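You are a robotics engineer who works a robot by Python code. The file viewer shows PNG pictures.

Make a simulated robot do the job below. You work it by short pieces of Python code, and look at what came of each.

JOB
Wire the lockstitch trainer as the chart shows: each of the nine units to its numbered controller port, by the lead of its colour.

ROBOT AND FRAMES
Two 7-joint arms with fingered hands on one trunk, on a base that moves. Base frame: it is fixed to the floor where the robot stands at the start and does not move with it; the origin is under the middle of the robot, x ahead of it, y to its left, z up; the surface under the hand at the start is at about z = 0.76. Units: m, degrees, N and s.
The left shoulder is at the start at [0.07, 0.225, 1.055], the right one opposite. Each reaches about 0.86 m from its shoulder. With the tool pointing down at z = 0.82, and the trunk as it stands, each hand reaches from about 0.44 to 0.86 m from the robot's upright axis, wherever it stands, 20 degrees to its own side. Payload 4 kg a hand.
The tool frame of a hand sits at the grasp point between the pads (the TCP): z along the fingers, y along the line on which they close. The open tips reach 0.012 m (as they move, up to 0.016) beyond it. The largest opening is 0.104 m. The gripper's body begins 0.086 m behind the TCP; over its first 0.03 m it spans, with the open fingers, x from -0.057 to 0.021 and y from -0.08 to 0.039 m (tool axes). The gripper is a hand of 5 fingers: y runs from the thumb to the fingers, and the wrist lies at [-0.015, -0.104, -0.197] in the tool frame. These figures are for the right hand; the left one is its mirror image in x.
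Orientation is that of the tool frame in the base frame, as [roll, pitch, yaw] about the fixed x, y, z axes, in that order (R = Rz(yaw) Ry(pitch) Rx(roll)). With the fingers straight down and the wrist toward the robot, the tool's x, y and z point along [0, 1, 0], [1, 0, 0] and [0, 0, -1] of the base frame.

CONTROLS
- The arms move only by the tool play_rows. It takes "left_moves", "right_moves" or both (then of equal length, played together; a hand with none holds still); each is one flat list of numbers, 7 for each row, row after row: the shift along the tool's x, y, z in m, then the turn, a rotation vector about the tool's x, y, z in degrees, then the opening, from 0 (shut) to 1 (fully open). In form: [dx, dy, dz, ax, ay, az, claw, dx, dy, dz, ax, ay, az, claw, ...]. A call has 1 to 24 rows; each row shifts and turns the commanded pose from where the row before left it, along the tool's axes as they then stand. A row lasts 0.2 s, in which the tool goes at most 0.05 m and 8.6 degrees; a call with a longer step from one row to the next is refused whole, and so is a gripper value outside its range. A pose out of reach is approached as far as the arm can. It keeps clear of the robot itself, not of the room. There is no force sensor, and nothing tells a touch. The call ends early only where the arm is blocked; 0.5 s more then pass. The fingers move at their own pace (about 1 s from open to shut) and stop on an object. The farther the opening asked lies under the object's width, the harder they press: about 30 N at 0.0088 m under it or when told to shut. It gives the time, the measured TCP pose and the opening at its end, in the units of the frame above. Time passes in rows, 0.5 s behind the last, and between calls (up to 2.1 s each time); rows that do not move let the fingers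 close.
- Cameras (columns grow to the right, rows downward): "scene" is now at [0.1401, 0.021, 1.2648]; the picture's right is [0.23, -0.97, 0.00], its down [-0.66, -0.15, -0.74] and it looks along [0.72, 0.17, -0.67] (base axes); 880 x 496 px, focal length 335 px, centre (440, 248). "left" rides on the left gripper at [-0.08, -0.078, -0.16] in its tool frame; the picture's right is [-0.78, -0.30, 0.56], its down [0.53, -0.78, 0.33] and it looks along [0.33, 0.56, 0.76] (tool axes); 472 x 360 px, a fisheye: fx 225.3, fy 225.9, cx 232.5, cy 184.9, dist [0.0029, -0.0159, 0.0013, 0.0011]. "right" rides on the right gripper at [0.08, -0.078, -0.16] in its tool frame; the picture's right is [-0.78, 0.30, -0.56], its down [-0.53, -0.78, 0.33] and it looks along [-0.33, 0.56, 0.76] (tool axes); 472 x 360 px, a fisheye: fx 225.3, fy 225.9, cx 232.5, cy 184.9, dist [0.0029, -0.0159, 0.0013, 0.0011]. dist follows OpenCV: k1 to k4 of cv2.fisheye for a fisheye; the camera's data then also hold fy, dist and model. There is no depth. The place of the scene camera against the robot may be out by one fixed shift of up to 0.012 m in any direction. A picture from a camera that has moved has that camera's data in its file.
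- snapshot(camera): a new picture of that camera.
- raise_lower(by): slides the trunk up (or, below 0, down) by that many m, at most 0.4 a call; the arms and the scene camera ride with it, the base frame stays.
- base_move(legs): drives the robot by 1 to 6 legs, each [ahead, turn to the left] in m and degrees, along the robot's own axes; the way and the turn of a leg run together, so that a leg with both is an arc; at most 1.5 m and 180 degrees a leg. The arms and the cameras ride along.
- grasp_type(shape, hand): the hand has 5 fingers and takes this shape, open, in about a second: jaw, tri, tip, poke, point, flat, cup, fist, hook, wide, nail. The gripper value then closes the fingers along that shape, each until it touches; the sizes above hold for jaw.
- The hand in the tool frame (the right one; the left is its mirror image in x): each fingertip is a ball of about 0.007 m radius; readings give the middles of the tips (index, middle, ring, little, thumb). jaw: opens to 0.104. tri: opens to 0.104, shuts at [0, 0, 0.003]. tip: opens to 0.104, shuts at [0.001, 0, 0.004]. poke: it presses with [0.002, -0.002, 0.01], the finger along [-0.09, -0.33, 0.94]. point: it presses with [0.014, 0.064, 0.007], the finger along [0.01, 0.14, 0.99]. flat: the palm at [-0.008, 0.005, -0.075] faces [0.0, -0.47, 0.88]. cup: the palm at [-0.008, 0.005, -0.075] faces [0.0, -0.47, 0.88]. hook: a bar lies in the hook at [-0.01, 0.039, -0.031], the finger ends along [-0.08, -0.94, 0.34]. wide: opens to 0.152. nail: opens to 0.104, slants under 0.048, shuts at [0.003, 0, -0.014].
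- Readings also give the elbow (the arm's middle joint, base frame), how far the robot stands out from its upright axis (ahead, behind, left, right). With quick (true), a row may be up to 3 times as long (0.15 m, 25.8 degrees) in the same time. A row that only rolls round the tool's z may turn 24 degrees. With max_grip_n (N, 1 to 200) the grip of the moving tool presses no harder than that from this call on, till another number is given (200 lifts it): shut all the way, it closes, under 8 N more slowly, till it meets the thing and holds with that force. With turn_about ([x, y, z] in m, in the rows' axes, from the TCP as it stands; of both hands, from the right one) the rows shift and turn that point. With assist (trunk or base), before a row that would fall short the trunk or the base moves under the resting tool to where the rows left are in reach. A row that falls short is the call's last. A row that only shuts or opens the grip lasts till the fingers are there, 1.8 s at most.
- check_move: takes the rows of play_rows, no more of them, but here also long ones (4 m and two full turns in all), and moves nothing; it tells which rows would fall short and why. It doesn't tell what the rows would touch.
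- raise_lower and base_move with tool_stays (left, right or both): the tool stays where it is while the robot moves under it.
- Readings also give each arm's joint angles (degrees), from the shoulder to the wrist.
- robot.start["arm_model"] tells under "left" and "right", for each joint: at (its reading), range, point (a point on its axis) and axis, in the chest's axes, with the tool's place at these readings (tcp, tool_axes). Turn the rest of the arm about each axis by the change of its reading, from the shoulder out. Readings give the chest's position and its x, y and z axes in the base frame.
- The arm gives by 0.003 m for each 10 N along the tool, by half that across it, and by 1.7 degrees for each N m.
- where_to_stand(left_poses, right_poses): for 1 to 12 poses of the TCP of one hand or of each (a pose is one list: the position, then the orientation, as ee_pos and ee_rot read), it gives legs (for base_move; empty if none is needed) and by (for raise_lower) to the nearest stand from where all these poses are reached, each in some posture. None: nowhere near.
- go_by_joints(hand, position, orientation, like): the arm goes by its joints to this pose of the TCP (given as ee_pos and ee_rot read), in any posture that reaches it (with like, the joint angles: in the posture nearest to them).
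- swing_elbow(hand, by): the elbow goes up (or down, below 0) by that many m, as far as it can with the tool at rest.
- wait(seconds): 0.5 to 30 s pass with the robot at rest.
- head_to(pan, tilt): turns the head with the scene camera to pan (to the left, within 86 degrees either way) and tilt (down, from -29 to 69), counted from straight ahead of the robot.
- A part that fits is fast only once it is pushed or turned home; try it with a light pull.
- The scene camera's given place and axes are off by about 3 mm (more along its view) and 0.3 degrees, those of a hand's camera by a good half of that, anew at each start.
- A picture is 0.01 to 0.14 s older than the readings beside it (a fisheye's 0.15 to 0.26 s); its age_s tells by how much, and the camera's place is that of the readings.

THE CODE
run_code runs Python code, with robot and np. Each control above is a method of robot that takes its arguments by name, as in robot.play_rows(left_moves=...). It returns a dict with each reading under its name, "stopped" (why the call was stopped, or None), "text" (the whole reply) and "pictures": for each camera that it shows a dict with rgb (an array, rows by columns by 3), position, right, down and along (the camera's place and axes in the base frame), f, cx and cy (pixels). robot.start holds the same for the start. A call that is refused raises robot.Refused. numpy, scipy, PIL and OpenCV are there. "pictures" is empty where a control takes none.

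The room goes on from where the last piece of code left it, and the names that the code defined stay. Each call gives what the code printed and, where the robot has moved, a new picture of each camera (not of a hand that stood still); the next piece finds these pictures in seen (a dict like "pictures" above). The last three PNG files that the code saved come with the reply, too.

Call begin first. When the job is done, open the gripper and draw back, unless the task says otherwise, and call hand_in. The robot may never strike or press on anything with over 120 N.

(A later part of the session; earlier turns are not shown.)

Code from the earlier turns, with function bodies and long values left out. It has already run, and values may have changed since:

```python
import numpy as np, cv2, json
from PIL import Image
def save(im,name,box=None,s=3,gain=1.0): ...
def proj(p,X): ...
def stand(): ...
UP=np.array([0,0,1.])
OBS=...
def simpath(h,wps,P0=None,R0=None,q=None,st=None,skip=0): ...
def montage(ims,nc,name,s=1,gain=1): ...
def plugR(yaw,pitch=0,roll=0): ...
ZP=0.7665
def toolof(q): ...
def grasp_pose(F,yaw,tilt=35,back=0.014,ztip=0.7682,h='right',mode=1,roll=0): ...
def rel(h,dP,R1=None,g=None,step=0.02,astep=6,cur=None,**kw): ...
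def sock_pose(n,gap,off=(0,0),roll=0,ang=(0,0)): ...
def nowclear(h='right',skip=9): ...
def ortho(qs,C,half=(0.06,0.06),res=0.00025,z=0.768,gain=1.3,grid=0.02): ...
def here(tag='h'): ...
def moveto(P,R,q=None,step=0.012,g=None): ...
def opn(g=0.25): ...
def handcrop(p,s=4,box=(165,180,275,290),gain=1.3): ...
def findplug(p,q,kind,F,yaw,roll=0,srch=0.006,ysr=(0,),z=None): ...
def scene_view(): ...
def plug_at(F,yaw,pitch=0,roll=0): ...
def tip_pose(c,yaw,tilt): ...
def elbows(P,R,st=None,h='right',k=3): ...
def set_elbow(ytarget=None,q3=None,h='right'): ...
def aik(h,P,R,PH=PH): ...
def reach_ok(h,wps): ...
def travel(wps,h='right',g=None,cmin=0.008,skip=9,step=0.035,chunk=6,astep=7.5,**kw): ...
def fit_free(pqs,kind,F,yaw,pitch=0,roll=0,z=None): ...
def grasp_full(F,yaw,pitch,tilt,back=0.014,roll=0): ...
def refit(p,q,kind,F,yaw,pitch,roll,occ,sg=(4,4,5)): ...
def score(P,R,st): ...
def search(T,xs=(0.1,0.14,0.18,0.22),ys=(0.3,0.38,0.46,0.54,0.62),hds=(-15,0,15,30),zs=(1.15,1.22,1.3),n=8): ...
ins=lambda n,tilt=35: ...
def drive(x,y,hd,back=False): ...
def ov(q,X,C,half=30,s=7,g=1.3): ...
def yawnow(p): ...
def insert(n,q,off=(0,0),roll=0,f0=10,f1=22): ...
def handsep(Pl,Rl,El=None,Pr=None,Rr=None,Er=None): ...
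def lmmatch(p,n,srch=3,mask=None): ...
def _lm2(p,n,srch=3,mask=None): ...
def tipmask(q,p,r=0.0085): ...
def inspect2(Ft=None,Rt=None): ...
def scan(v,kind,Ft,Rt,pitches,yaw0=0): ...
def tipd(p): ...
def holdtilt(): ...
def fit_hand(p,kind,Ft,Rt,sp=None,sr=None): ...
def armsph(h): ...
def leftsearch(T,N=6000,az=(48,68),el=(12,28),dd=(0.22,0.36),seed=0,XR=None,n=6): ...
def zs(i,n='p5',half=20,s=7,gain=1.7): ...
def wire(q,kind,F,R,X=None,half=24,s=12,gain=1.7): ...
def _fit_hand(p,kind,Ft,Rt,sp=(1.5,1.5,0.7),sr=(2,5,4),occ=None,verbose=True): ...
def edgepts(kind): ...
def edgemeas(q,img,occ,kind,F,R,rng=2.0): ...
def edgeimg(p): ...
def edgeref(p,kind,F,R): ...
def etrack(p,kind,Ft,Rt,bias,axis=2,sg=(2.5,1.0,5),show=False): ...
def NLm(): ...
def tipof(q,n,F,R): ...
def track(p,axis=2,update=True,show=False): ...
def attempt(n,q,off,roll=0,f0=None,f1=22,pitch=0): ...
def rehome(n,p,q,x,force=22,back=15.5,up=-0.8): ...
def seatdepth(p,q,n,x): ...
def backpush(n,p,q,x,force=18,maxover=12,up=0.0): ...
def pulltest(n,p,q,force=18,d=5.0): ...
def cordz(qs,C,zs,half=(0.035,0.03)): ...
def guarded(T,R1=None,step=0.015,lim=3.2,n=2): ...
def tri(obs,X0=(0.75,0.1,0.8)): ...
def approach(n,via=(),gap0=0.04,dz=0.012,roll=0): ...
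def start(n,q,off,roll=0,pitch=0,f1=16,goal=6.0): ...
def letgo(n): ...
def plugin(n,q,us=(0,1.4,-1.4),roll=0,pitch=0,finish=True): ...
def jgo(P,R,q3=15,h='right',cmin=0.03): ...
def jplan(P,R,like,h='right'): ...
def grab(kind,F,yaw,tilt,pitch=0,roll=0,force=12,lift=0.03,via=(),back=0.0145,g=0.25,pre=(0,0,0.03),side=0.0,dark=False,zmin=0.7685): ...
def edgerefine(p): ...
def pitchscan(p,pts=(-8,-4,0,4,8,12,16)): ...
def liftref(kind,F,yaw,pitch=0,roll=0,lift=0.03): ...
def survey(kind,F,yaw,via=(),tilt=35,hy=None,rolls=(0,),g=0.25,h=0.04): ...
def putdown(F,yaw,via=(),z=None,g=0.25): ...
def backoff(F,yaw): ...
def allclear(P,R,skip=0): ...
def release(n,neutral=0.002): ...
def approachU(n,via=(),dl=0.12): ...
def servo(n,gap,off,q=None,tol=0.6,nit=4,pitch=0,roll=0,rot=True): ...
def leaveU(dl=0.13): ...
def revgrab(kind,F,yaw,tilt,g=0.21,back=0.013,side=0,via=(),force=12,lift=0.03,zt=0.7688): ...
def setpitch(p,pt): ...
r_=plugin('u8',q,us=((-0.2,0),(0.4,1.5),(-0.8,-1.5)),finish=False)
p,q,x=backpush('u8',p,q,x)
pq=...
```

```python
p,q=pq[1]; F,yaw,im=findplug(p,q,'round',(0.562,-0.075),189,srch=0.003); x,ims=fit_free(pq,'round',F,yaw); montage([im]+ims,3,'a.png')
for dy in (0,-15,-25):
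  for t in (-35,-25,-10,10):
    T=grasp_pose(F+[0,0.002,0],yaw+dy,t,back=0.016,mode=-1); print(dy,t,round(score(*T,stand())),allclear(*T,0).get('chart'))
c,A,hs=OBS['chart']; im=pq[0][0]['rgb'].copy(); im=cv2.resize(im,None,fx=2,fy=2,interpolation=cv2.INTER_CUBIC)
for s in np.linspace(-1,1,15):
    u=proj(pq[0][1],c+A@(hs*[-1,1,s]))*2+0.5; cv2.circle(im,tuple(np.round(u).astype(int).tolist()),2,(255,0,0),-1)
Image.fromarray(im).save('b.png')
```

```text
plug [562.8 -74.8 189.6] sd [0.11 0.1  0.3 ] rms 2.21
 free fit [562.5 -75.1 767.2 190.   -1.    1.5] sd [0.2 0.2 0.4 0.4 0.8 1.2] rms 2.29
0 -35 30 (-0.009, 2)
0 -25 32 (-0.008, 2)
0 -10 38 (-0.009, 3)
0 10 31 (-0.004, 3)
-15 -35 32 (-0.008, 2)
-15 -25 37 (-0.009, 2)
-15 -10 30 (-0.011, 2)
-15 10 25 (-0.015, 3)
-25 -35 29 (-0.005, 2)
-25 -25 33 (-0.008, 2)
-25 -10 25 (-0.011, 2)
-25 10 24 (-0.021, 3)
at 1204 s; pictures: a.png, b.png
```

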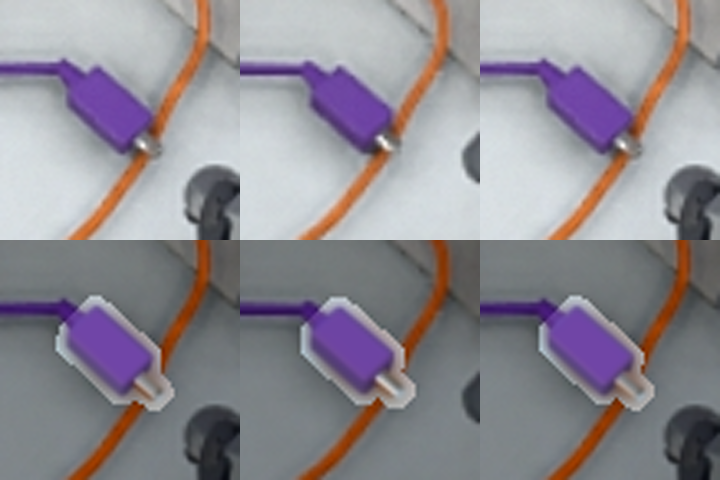

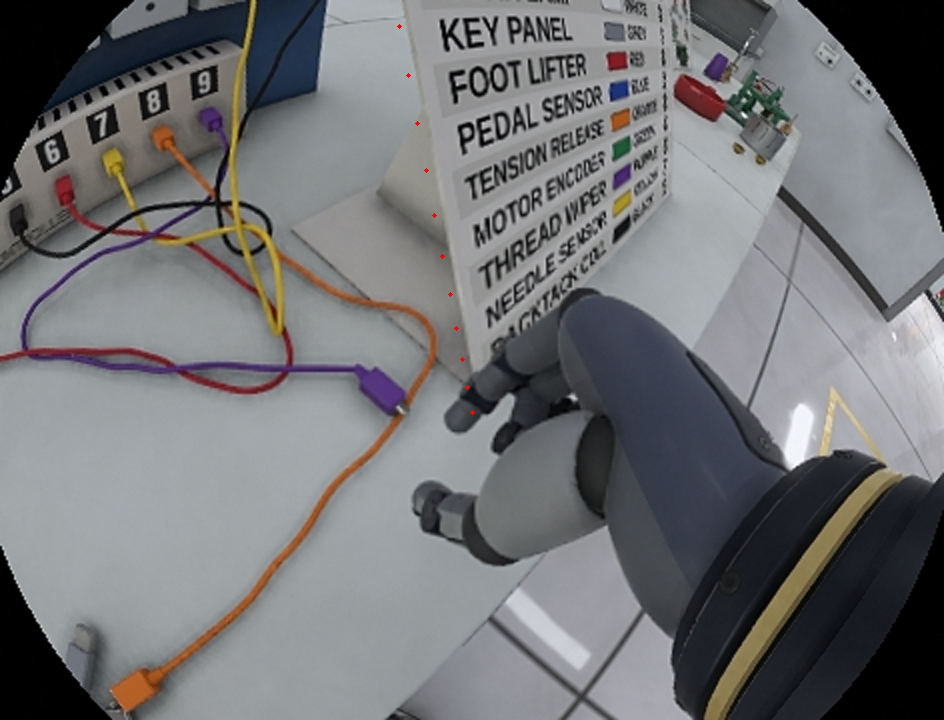

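```python
Rp=plugR(yaw); c=F-Rp[:,0]*0.014
P,R=tip_pose(np.r_[c[0],c[1]+0.001,0.7775],2,33)
travel([(P+np.array([-0.01,0.03,0.03]),R),(P+np.array([0,0.018,0.012]),R)],g=0.08,step=0.02); p,q=here(); i0=handcrop(p,3,(150,120,330,300)); print(p['tips'])
moveto(P+UP*0.006,R,q,0.007); p,q=here(); i1=handcrop(p,3,(150,120,330,300)); print(nowclear('right',0),allclear(*toolof(q)))
montage([i0,i1],2,'a.png')
```

```text
travel err [-0.8 -0.3 -1.1] q [-34, 13, 14, 109, -30, -62, 129] clear (0.054, 'table', 9)
[[0.0016, 0.011, 0.0043], [-0.0089, -0.0042, -0.0464], [-0.0255, -0.0067, -0.0552], [-0.0363, -0.0081, -0.0618], [0.0002, -0.0121, 0.0027]]
(-0.008, 'chart', 2) {'table': (0.016, 1), 'chart': (-0.008, 2)}
at 1208 s; pictures: scene, right, a.png
```

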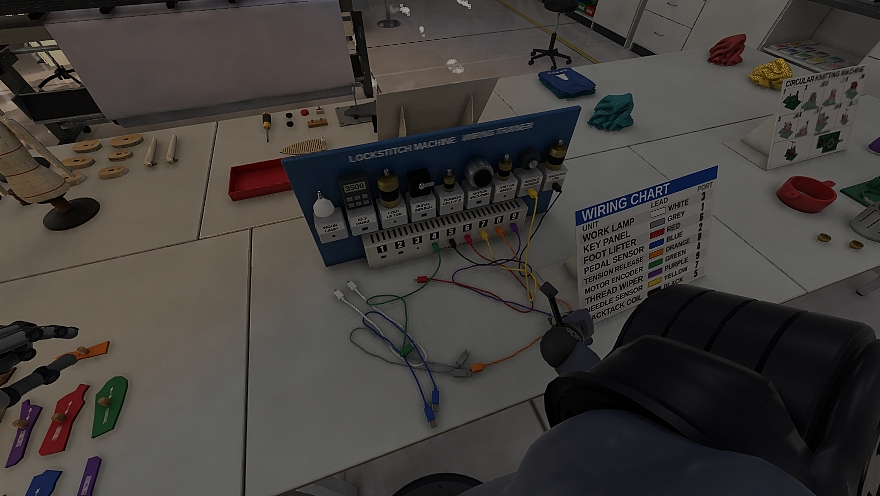

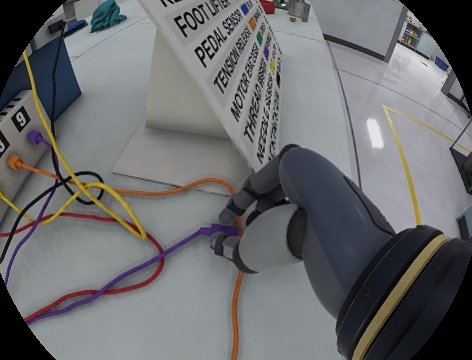

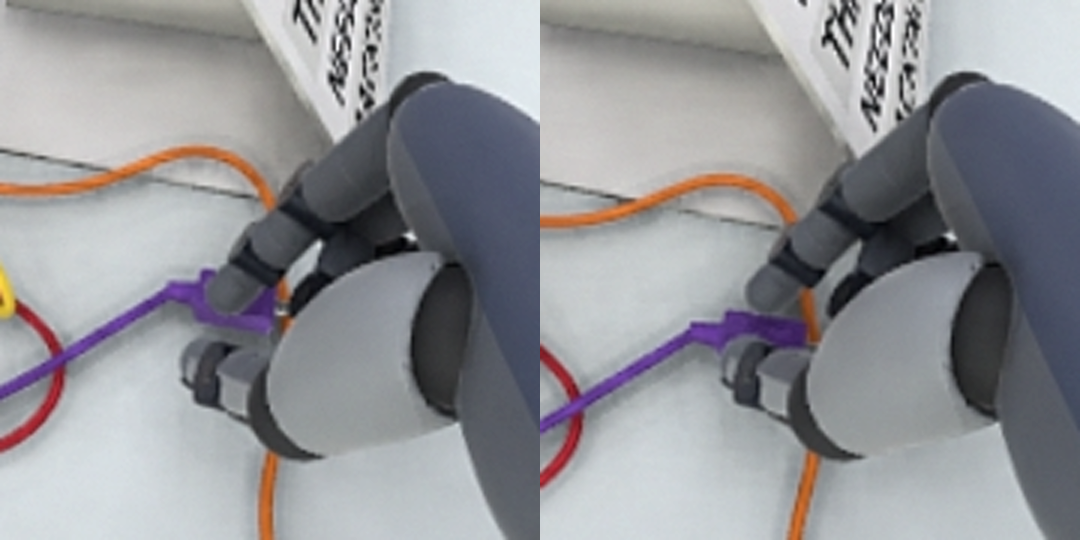

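```python
moveto(P-UP*0.0015,R,q,0.004); rel('right',np.array([0.003,0.04,0]),step=0.007); p,q=here(); i0=handcrop(p,3,(150,120,330,300))
rel('right',np.array([0.0,0.035,0]),step=0.007); rel('right',UP*0.02,step=0.01); opn(0.22); rel('right',np.array([-0.01,0,0.015]))
p,q=here(); montage([i0,handcrop(p,3,(150,120,330,300))],2,'a.png')
Image.fromarray(ortho([q],(0.585,0.0),(0.055,0.07),0.0002)).save('b.png')
```

```text
at 1215 s; pictures: scene, right, a.png, b.png
```

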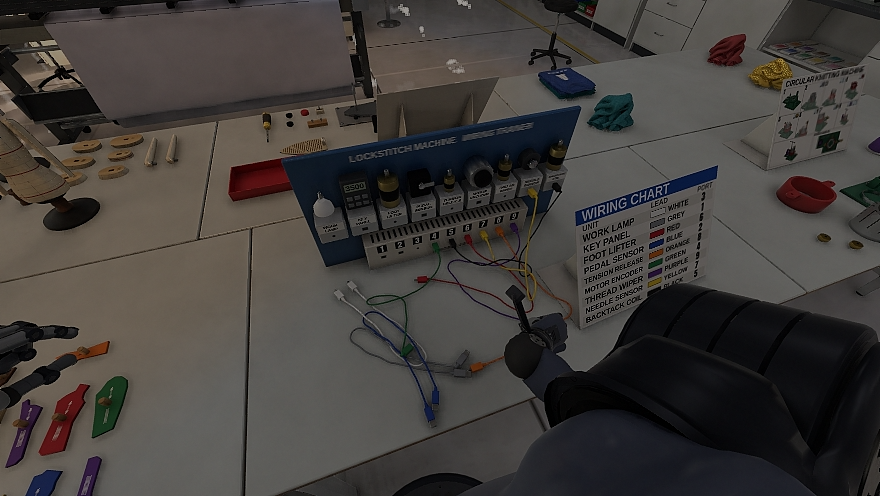

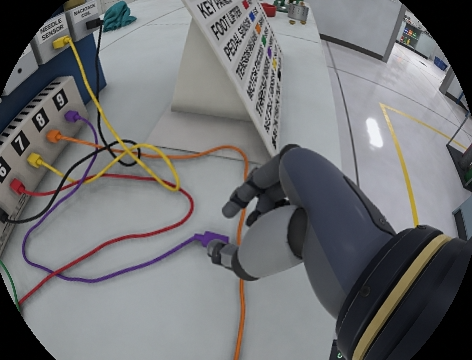

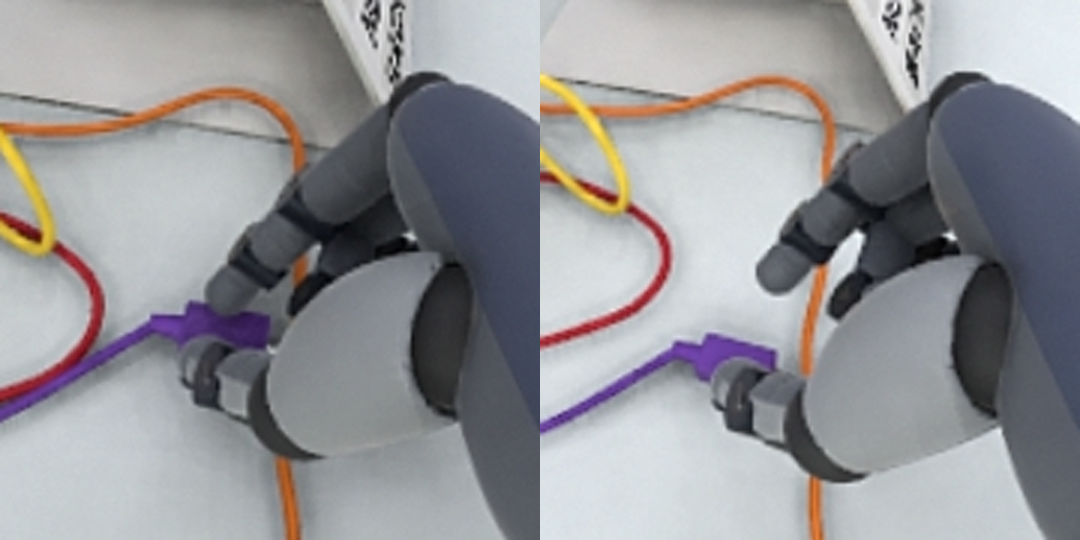

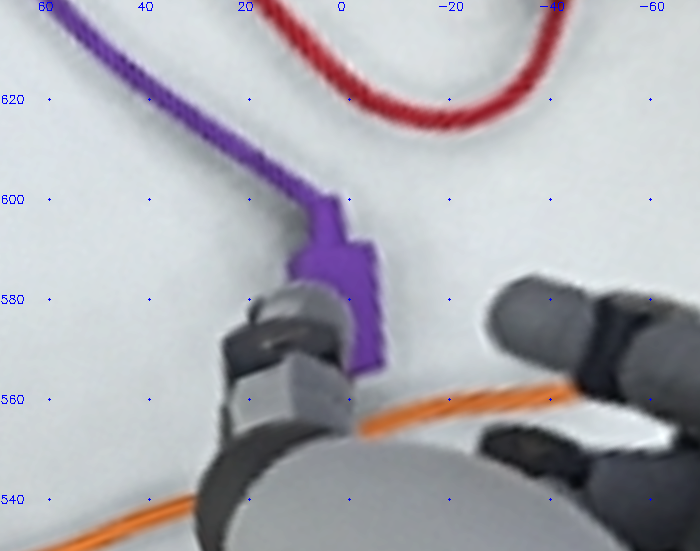

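```python
p,q=revgrab('round',np.array([0.565,0.001,ZP]),186,-14,g=0.24)
Image.open('a.png').save('c.png')
pq=putdown((0.60,0.195),135,via=[plug_at((0.57,0.10,0.82),165)])
```

```text
travel err [0.8 1.9 0.1] q [-24, 19, 4, 110, -21, -87, 115] clear (0.075, 'table', 9)
 off [ 1.2 -0.6  0.5]
 shut w 0.0106 tips [-0.0001  0.0129  0.0037] [ 0.0005 -0.0124  0.0032]
Traceback (most recent call last):
  File "code212", line 3, in <module>
    pq=putdown((0.60,0.195),135,via=[plug_at((0.57,0.10,0.82),165)])
  File "code190", line 3, in putdown
    travel(list(via)+[plug_at((F[0],F[1],zc+0.03),yaw),plug_at((F[0],F[1],zc+0.008),yaw)],step=0.02); p,q=here('pd')
    ~~~~~~^^^^^^^^^^^^^^^^^^^^^^^^^^^^^^^^^^^^^^^^^^^^^^^^^^^^^^^^^^^^^^^^^^^^^^^^^^^^^^^^^^^^^^^^^^
  File "code82", line 9, in travel
    if not ok: raise RuntimeError('reach: '+t)
               ^^^^^^^^^^^^^^^^^^^^^^^^^^^^^^^
RuntimeError: reach: right hand would fall short: row 2, 3 (row 2: the arm would meet the robot's body; short by 0.03 m and 9.0 degrees; another posture of the arm reaches the last pose; with assist the robot looks for a place from which the rows are in reach)
right
at 1223 s; pictures: scene, right, a.png, c.png
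```

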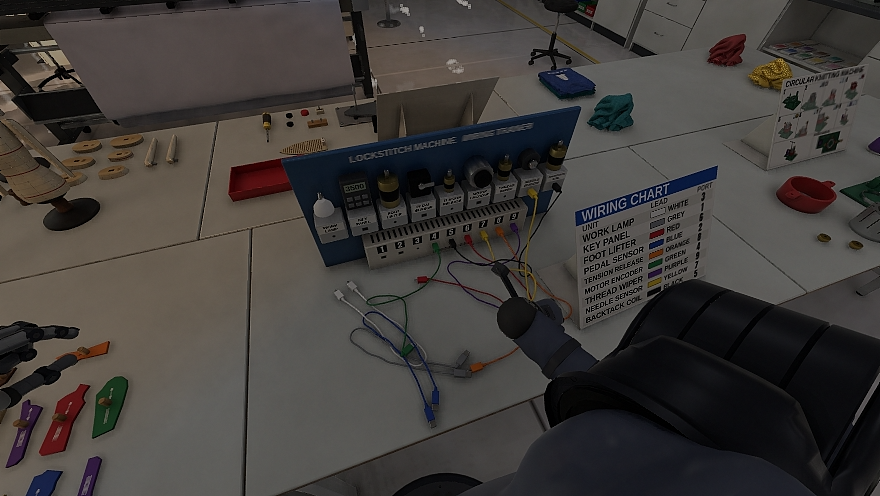

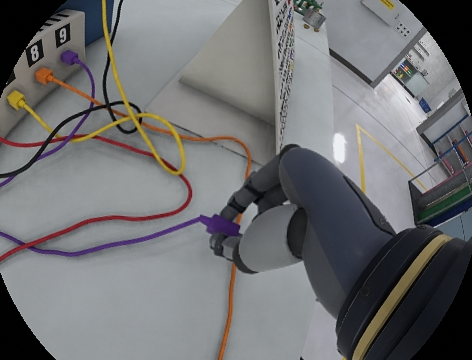

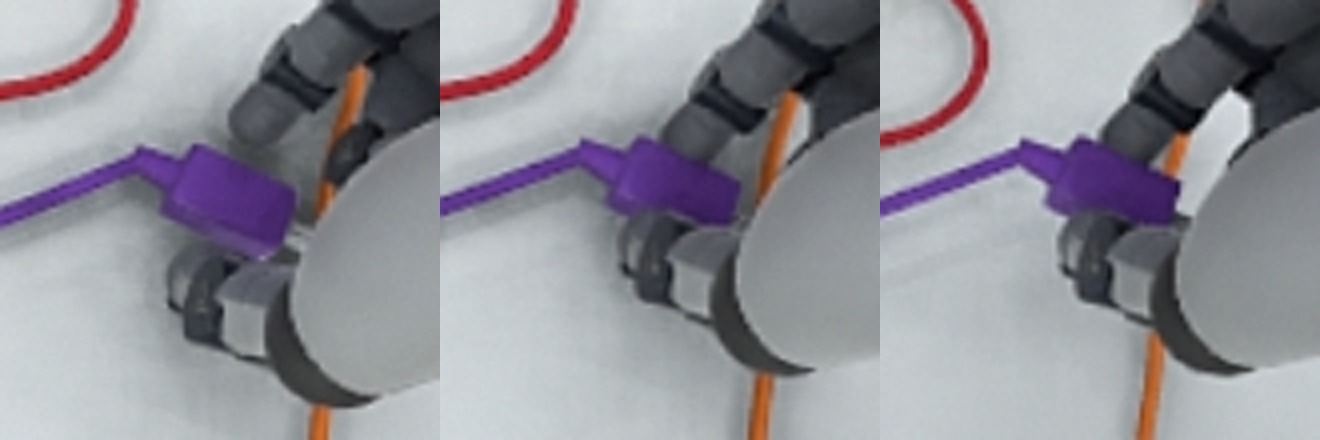

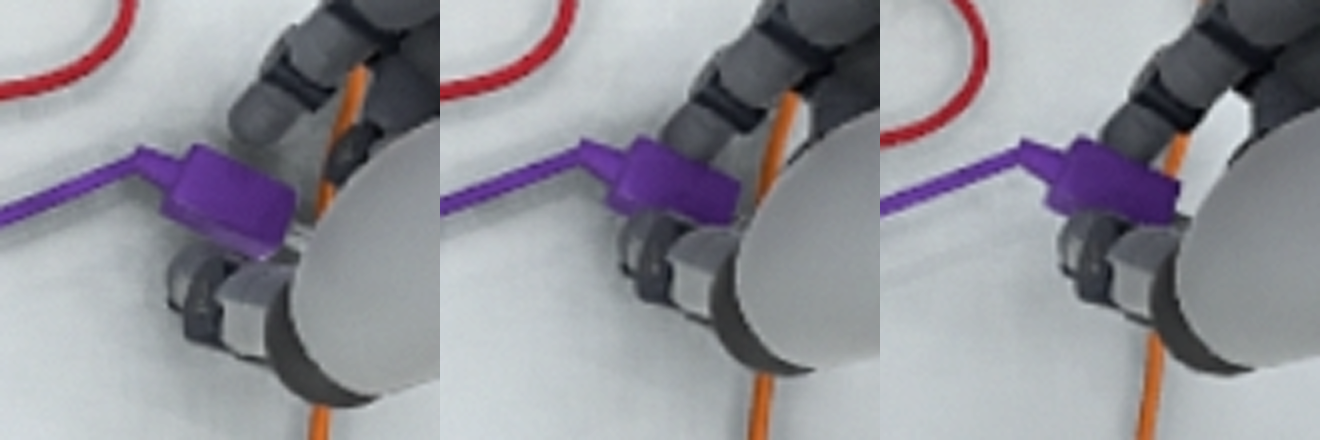

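```python
for C in ((0.60,0.195),(0.62,0.19),(0.61,0.16),(0.63,0.21),(0.59,0.12)):
    for y_ in (130,138,145):
        w=[plug_at((0.58,0.08,0.815),165),plug_at(np.r_[C,0.797],y_),plug_at(np.r_[C,0.767],y_)]
        T=grasp_pose(np.r_[C,ZP],y_,31); T2=(T[0]+UP*0.03-plugR(y_)[:,0]*0.03,T[1])
        print(C,y_,reach_ok('right',w)[0],round(score(*T,stand())),allclear(*T2,9))
```

```text
(0.6, 0.195) 130 False 61 {'chart': (0.057, 12)}
(0.6, 0.195) 138 False 57 {'chart': (0.058, 12)}
(0.6, 0.195) 145 False 53 {}
(0.62, 0.19) 130 False 57 {'chart': (0.049, 12)}
(0.62, 0.19) 138 False 52 {'chart': (0.052, 12)}
(0.62, 0.19) 145 True 48 {}
(0.61, 0.16) 130 False 57 {'chart': (0.02, 12)}
(0.61, 0.16) 138 True 52 {'chart': (0.022, 12)}
(0.61, 0.16) 145 True 48 {'chart': (0.031, 12)}
(0.63, 0.21) 130 False 56 {}
(0.63, 0.21) 138 False 51 {}
(0.63, 0.21) 145 True 46 {}
(0.59, 0.12) 130 True 53 {'chart': (-0.008, 12)}
(0.59, 0.12) 138 True 53 {'chart': (-0.015, 12)}
(0.59, 0.12) 145 True 49 {'chart': (-0.01, 12)}
at 1223 s; pictures: scene
```

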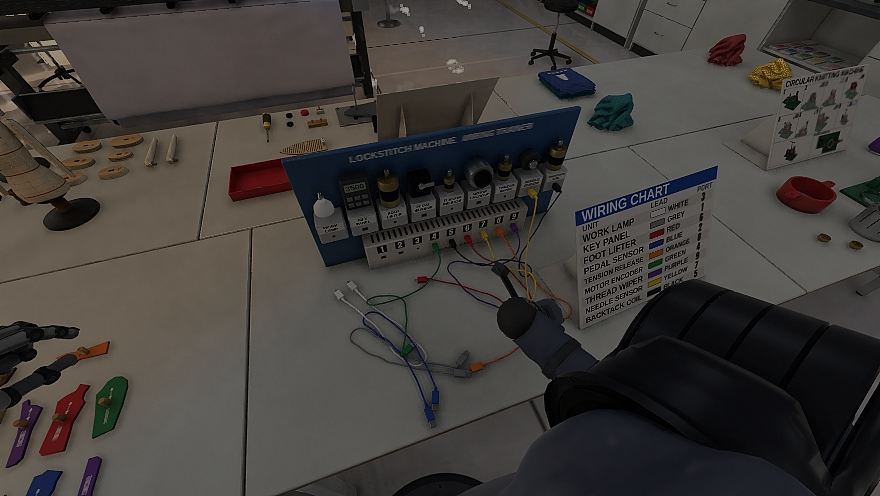

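```python
pq=putdown((0.615,0.185),145,via=[plug_at((0.58,0.08,0.815),165)])
qs=scene_view(); save(qs['rgb'],'a.png',(330,200,620,420),4,1.6)
```

```text
travel err [ 2.6  1.2 -1.3] q [12, -5, -1, 77, -36, -113, 146] clear (0.064, 'table', 9)
 loc sc n 24 shift [-1.1 -0.5 -0.2] [0.03 0.   0.04] sd [1.26 1.43 1.21] res 0.05
at 1233 s; pictures: scene, right, b.png, a.png
```

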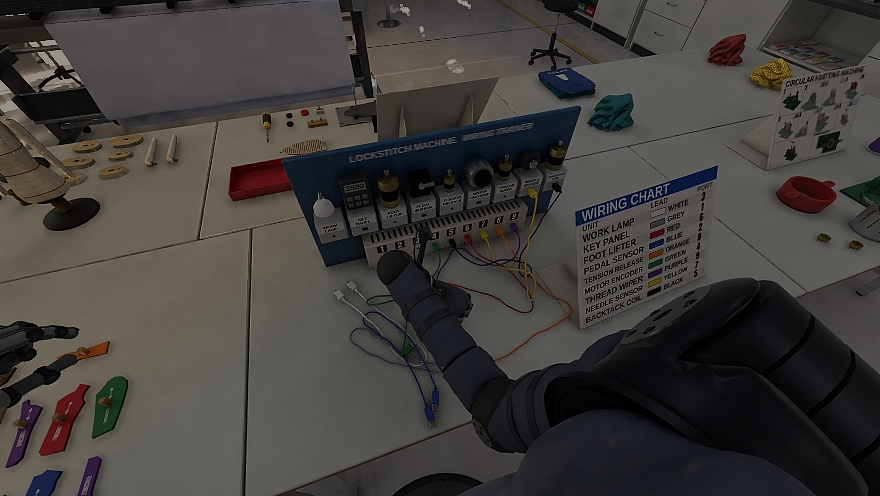

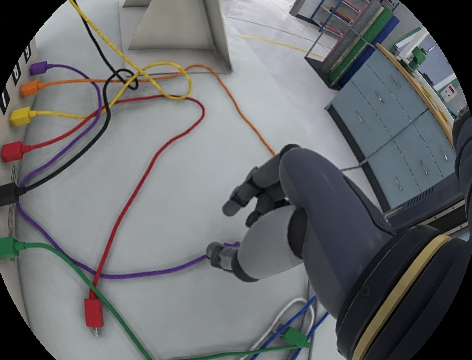

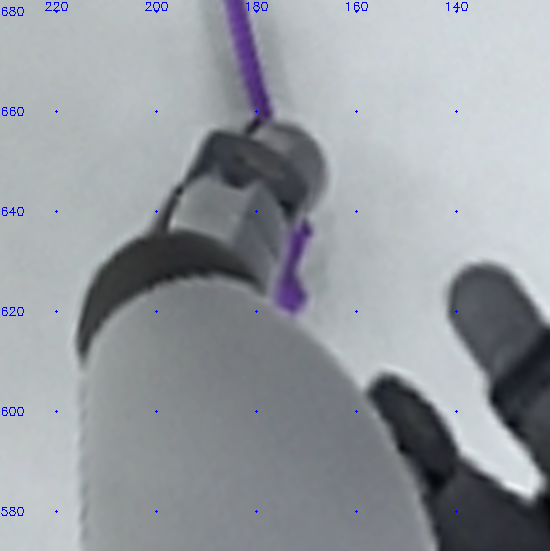

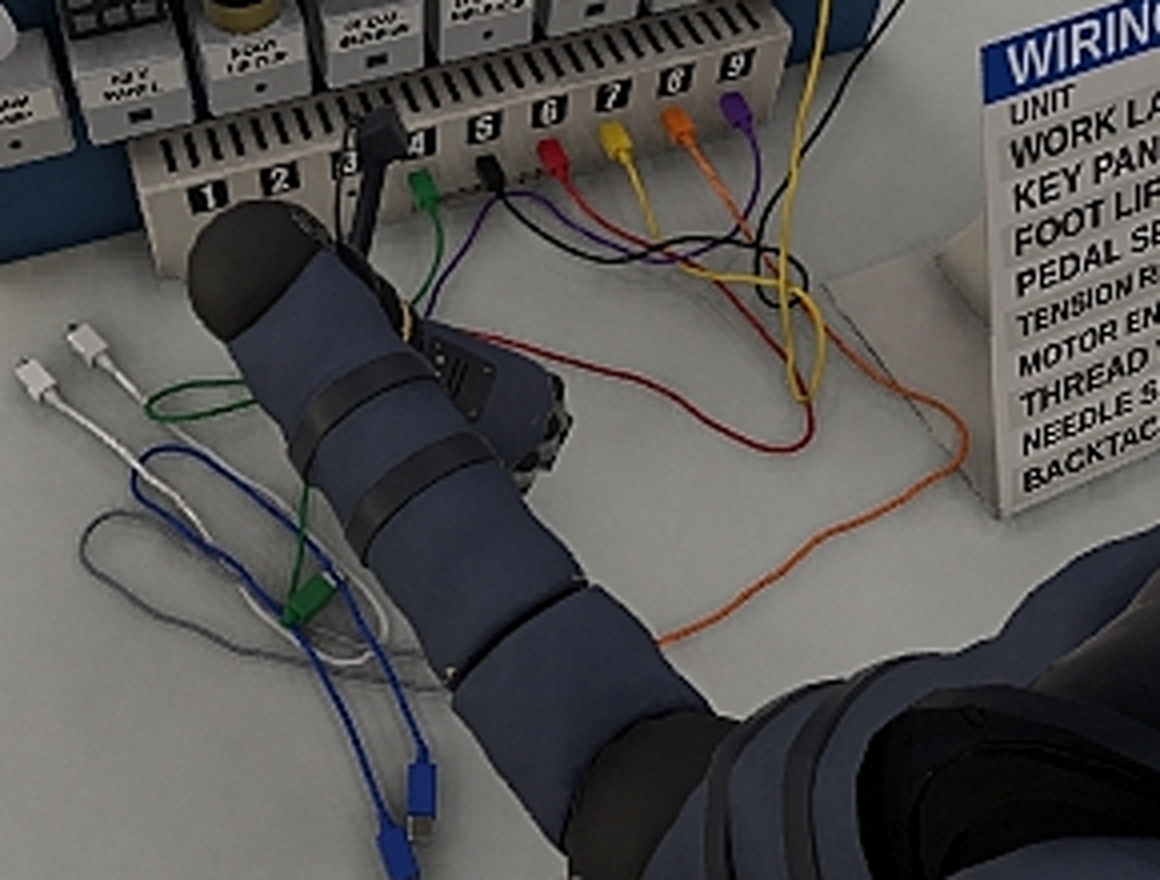

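```python
via=[tip_pose((0.65,0.15,0.87),-15,22),tip_pose((0.65,0.16,0.87),30,28),tip_pose((0.65,0.17,0.86),80,31),tip_pose((0.645,0.18,0.84),120,31),tip_pose((0.645,0.18,0.815),140,31)]
print(reach_ok('right',via),simpath('right',via))
travel(via); p,q=here()
Image.fromarray(ortho([q],(0.62,0.18),(0.055,0.055),0.0002)).save('b.png')
```

```text
(True, 'every row is in reach\nright ') {'ok': np.True_, 'margin': 7, 'jump': 36, 'clear': (0.047, 'table', 0), 'q': array([  9.,  54., -32.,  79., 107., -48., -38.])}
 travel err [ 0.3 -1.3 -0.2] q [77, 56, -141, 79, 27, 30, 81] clear (0.061, 'chart', 15)
at 1242 s; pictures: scene, right, b.png
```

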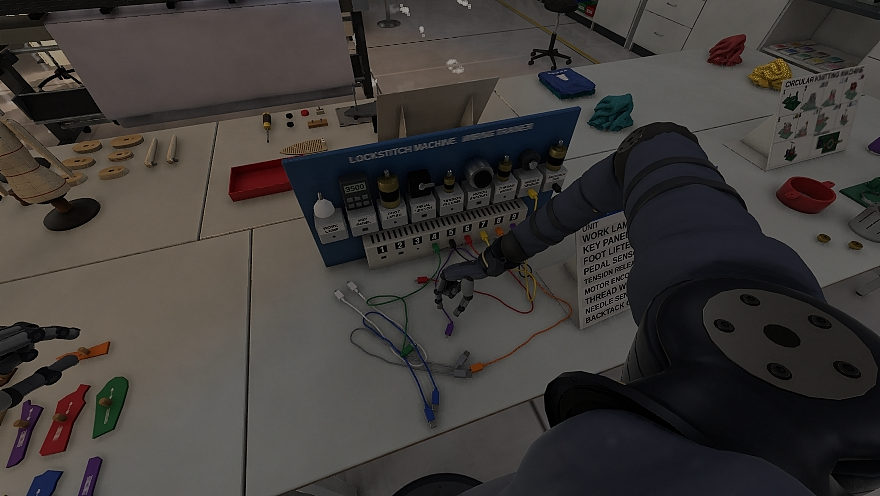

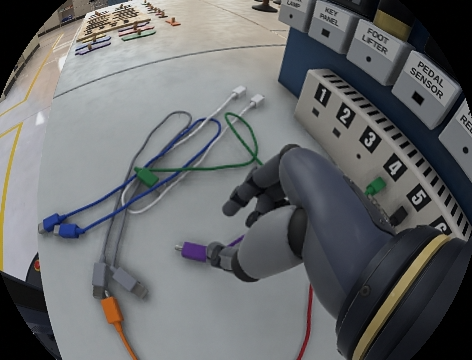

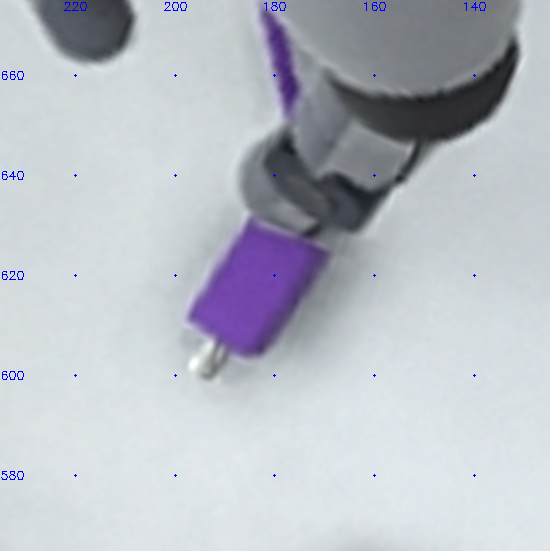

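```python
F,yaw,im=findplug(p,q,'round',(0.607,0.191),148,srch=0.003)
r_=grab('round',F,yaw,33,pre=(0,0,0.028))
w=[plug_at((0.63,0.19,0.84),120),plug_at((0.68,0.17,0.88),70),plug_at((0.73,0.13,0.91),25),plug_at((0.79,0.07,0.95),10),sock_pose('u7',0.02),sock_pose('u7',-0.012)]
print(reach_ok('right',w)); print(simpath('right',w,skip=9))
```

```text
plug [607.4 190.6 146.4] sd [0.14 0.15 0.39] rms 1.08
 travel err [-0.4 -0.4 -3.7] q [67, 54, -133, 73, 18, 35, 84] clear (0.047, 'table', 9)
 refit [608.  190.1 147. ] rms 1.65
 off [-0.8 -0.1  0.7]
 shut w 0.0096 tips [0.0012 0.01   0.004 ] [ 0.0015 -0.0138  0.0023]
 refit [606.1 188.1 149. ] rms 2.3
 tips rel. plug [[-13.7, -12.7, 2.1], [-13.5, 13.3, 2.9]]
 in hand d [-0.2  0.2 -0.1  0.1  0.1 -0.9] sd [0.1 0.1 0.1 0.5 0.3 0.3] rms 2.44
 edge refine [-0.1  0.2 -0.2] 0.21
 bias [-0.5 -0.2 -0.4 -0.4 -0.1]
 hold F [10.9 -2.5 13.1] tilt 33.2
(True, 'every row is in reach\nright ')
{'ok': np.True_, 'margin': 17, 'jump': 40, 'clear': (0.038, 'units', 10), 'q': array([ 16.,  31.,   3.,  82., -14., -79., 112.])}
at 1248 s; pictures: scene, right, b.png, a.png
```

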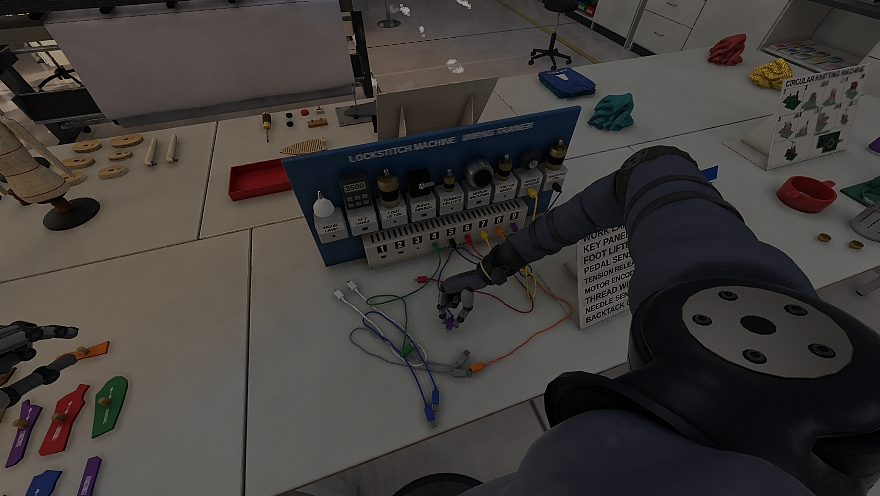

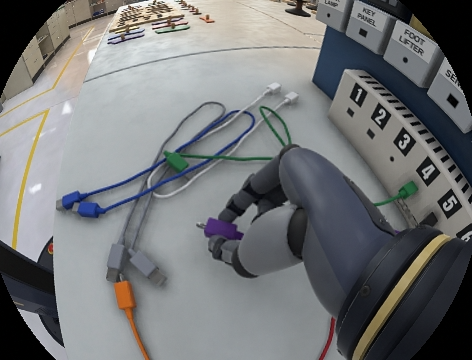

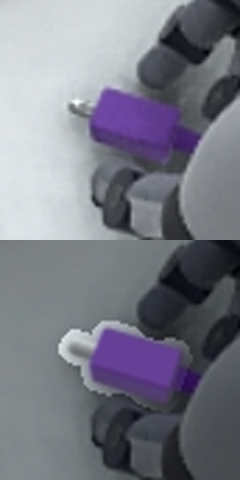

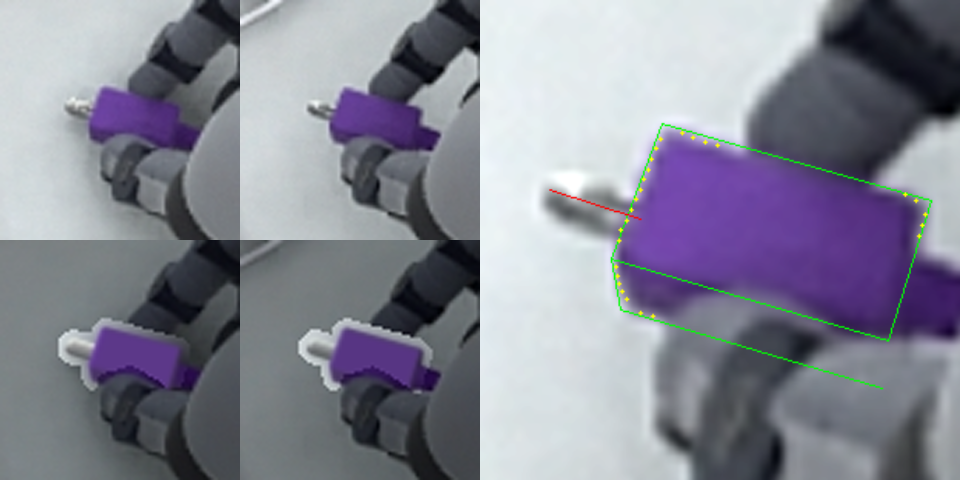

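```python
travel(w[:3],step=0.025)
qs=scene_view(); save(qs['rgb'],'a.png',(330,170,620,390),4,1.6)
```

```text
travel err [-0.1  1.4  0.7] q [-4, 35, -16, 116, -15, -88, 122] clear (0.102, 'chart', 12)
 loc sc n 27 shift [-0.8 -0.3 -0. ] [0.02 0.03 0.04] sd [1.06 1.28 0.92] res 0.03
at 1253 s; pictures: scene, right, a.png
```

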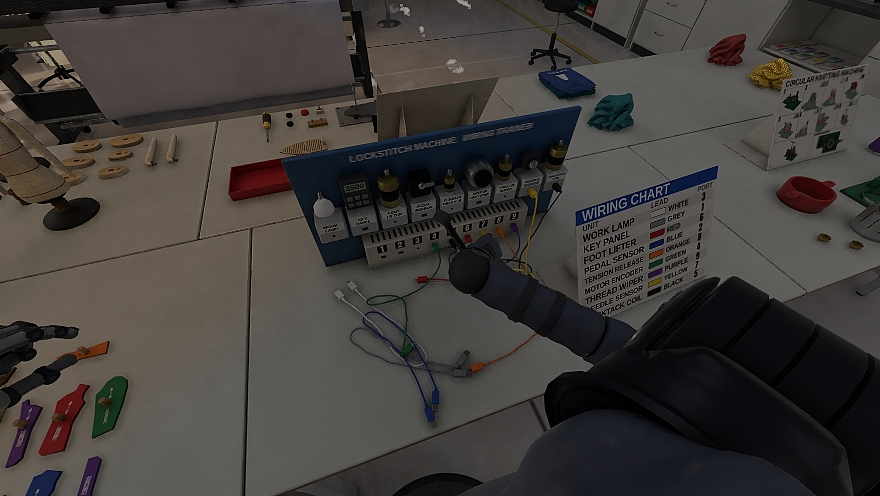

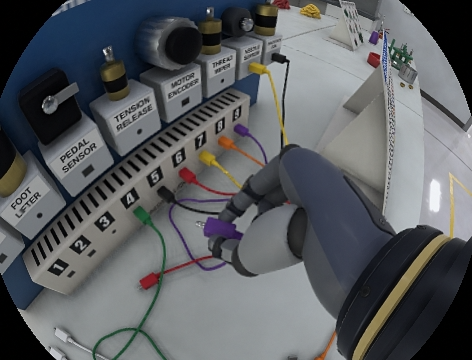

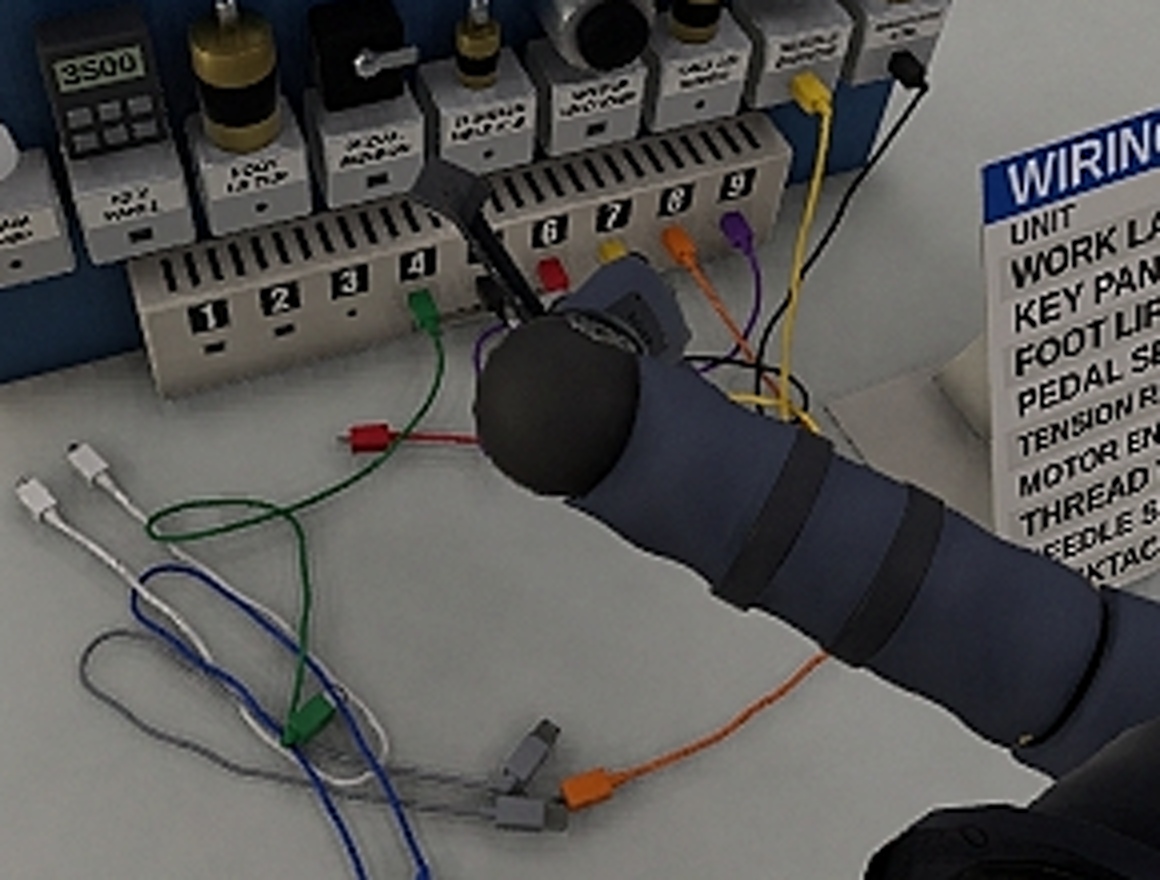

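```python
p,q=approachU('u7',via=[plug_at((0.79,0.08,0.945),10)],dl=0.06)
```

```text
{'ok': np.True_, 'margin': 18, 'jump': 5, 'clear': (0.049, 'chart', 10), 'q': array([ 11.,  44.,  -9.,  89.,  -2., -83., 125.])}
 travel err [-1.1 -0.1 -0.3] q [14, 36, -7, 98, -9, -94, 120] clear (0.075, 'units', 10)
 travel err [ 1.8  1.8 -0.7] q [11, 39, -4, 88, -6, -82, 121] clear (0.053, 'chart', 10)
{'slip': [0.9, -0.4], 'pitchup': np.float64(0.0), 'yaw': np.float64(-0.5), 'rms': 0.2, 'n': 26, 'skew': 0.6}
 tip in/left/up [-11.8   0.   -0.4] yaw/pitch/roll [-0.3 -0.1  0.1]
-8: yaw -4.0 rms 0.36 | -4: yaw -2.2 rms 0.20 | 0: yaw -0.5 rms 0.20 | 4: yaw 1.3 rms 0.31 | 8: yaw 2.9 rms 0.46 | 12: yaw 4.7 rms 0.60 | 16: yaw 6.5 rms 0.74
at 1259 s; pictures: scene, right, a.png
```

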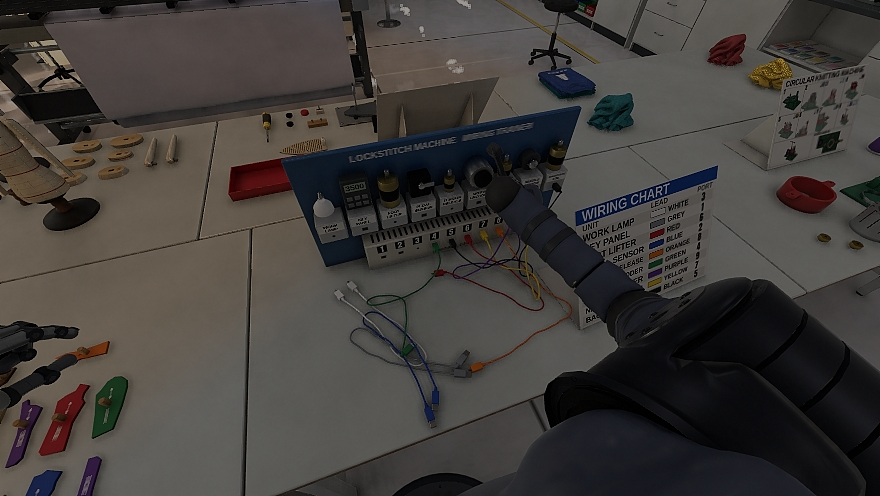

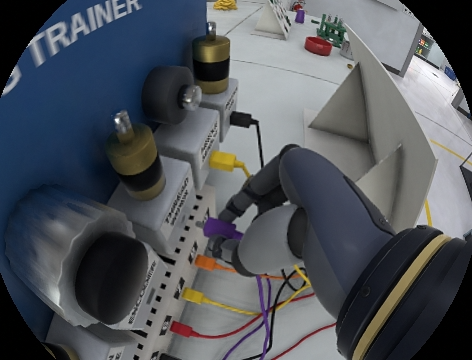

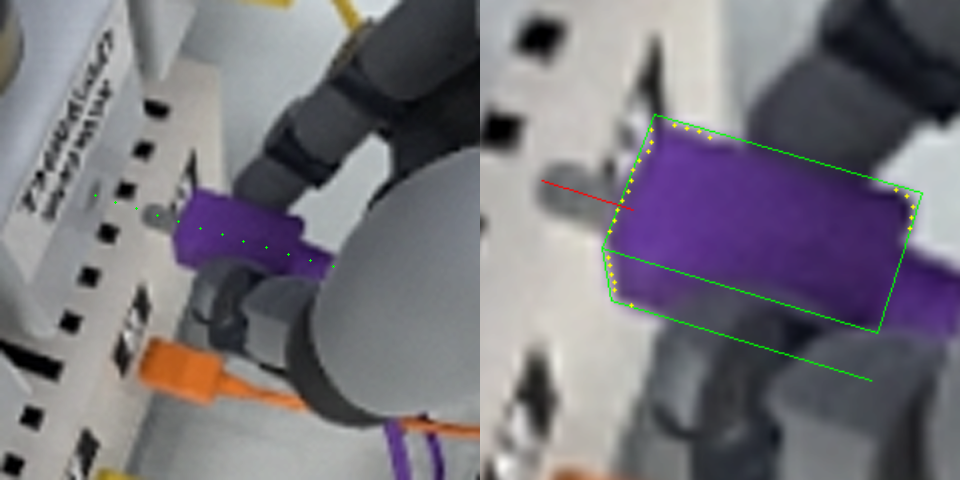

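```python
r_=plugin('u7',q,us=((-0.3,0),(0.3,1.4),(-0.9,-1.4)))
```

```text
try (-0.3, 0)
  servo tip [-5.7 -0.3  0.1] ang 0.4 lm 9 {'slip': [0.9, -0.4], 'pitchup': -0.0, 'yaw': 0.2, 'rms': 0.49, 'n': 26.0, 'skew': 0.3} (0.057, 'units', 10)
  servo tip [-2.2 -0.6  0. ] ang 0.3 lm 9 {'slip': [0.9, -0.4], 'pitchup': -0.0, 'yaw': 0.1, 'rms': 0.22, 'n': 26.0, 'skew': 0.4} (0.052, 'units', 10)
  in -0:-1.2/-1.4(-0.2,-0.1)y1 2:0.9/0.5(0.1,-0.1)y2 4:1.3/0.9(0.0,0.2)y2 6:3.9/2.9(0.1,0.8)y1 8:5.2/4.2(0.5,1.5)y5 11:6.2/4.6(0.4,1.4)y1 14:7.8/5.4(0.1,0.2)y3 16:11.1/9.7(-0.2,-0.5)y3 {'slip': [-0.4, -1.3], 'pitchup': np.float64(0.0), 'yaw': np.float64(3.0), 'rms': 0.24, 'n': 25, 'skew': -0.8}
 free in socket [ 0.6 -0.2  0.  -0.6]
 shut w 0.0003 tips [0.0018 0.0032 0.0044] [-0.0013 -0.0097  0.003 ]
  cmd -31.4 hand [-33.7  -2.3  -0.1] plug [-0.1  0.1  0.  -0.4] tips [ 3.1 12.9  1.4]
  cmd -29.2 hand [-33.2  -2.3  -0.1] plug [-0.1  0.2  0.  -0.5] tips [ 4.6 13.2  1.4]
  cmd -27.0 hand [-32.2  -2.1   0.2] plug [-0.2  0.2  0.  -0.6] tips [ 4.6 13.7  1.2]
 seated u7 body front in/left/up [-0.6  0.3  0. ] ang [-2.2  2.6 -6.8] rms 2.14
 shut w 0.0108 tips [0.0009 0.0112 0.0036] [ 0.0002 -0.0134  0.0018]
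 pull: before 0.1 under pull -0.1, hand -18.0 (cmd -20.8)
 seated u7 body front in/left/up [ 0.5 -0.  -0.1] ang [-1.2 -2.1 -0.2] rms 1.86
RESULT u7 seated
at 1291 s; pictures: scene, right, c.png, b.png, a.png
```

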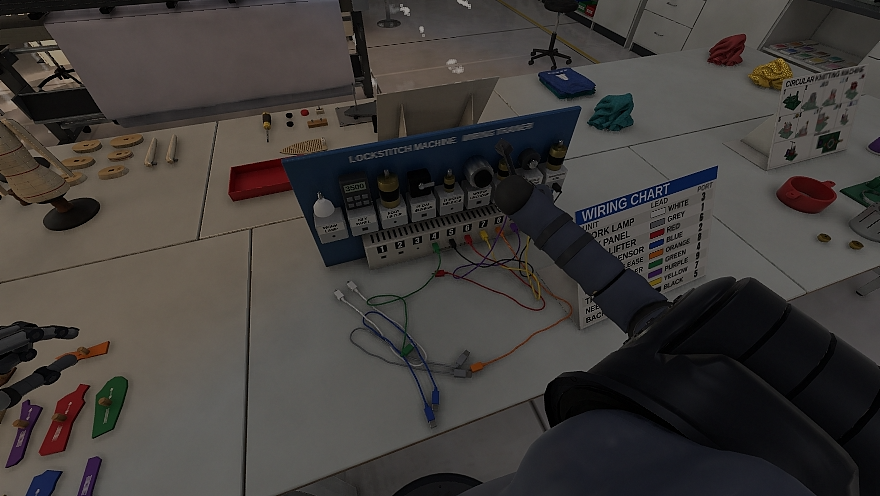

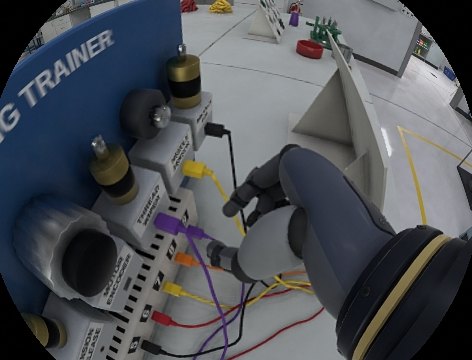

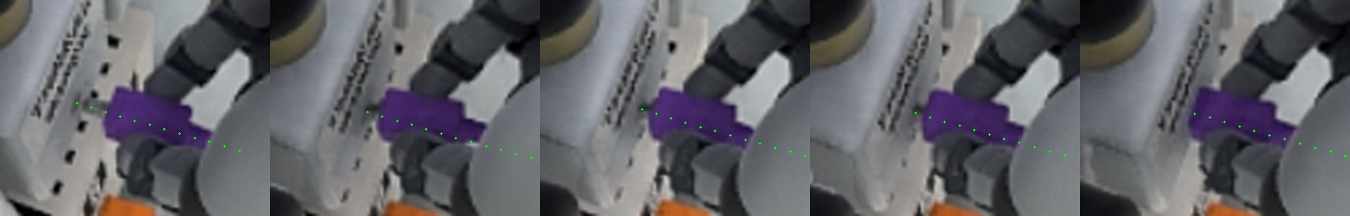

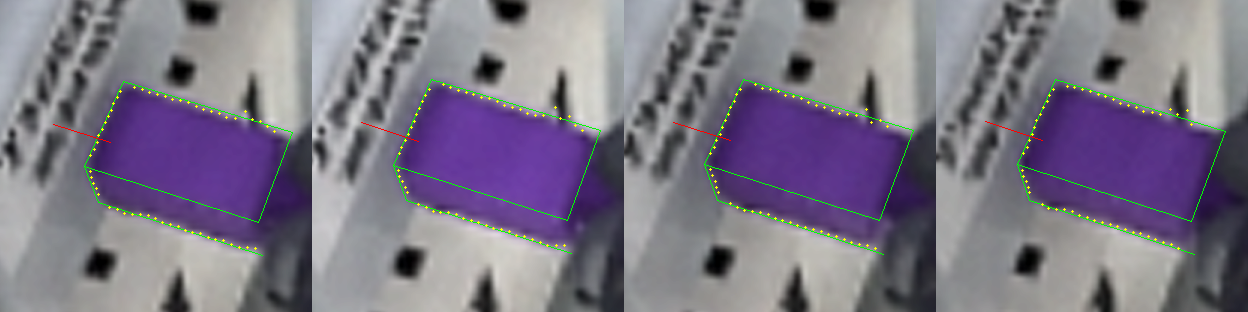

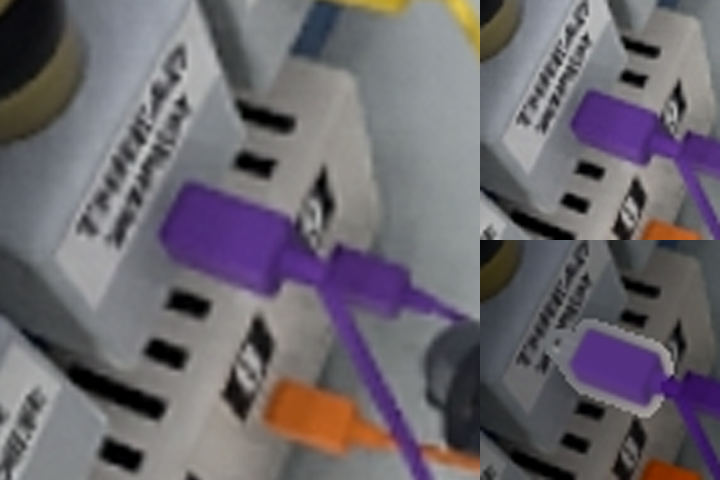

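```python
travel([tip_pose((0.77,0.06,0.96),8,32),tip_pose((0.70,0.17,0.87),15,33)]); p1,q1=here()
travel([tip_pose((0.71,0.21,0.83),35,33)]); p,q=here()
Image.fromarray(np.hstack([ortho([qq],(0.78,0.15),(0.08,0.09),0.0003) for qq in (q1,q)])).save('b.png')
save(p1['rgb'],'a.png',(60,60,340,360),3.5,1.2)
```

```text
travel err [-1.3  0.7 -0.6] q [1, 24, -25, 108, -26, -95, 132] clear (0.135, 'table', 9)
 travel err [-1.1  1.6 -0.8] q [1, 29, -30, 103, -21, -75, 127] clear (0.095, 'table', 9)
at 1296 s; pictures: scene, right, b.png, a.png
```

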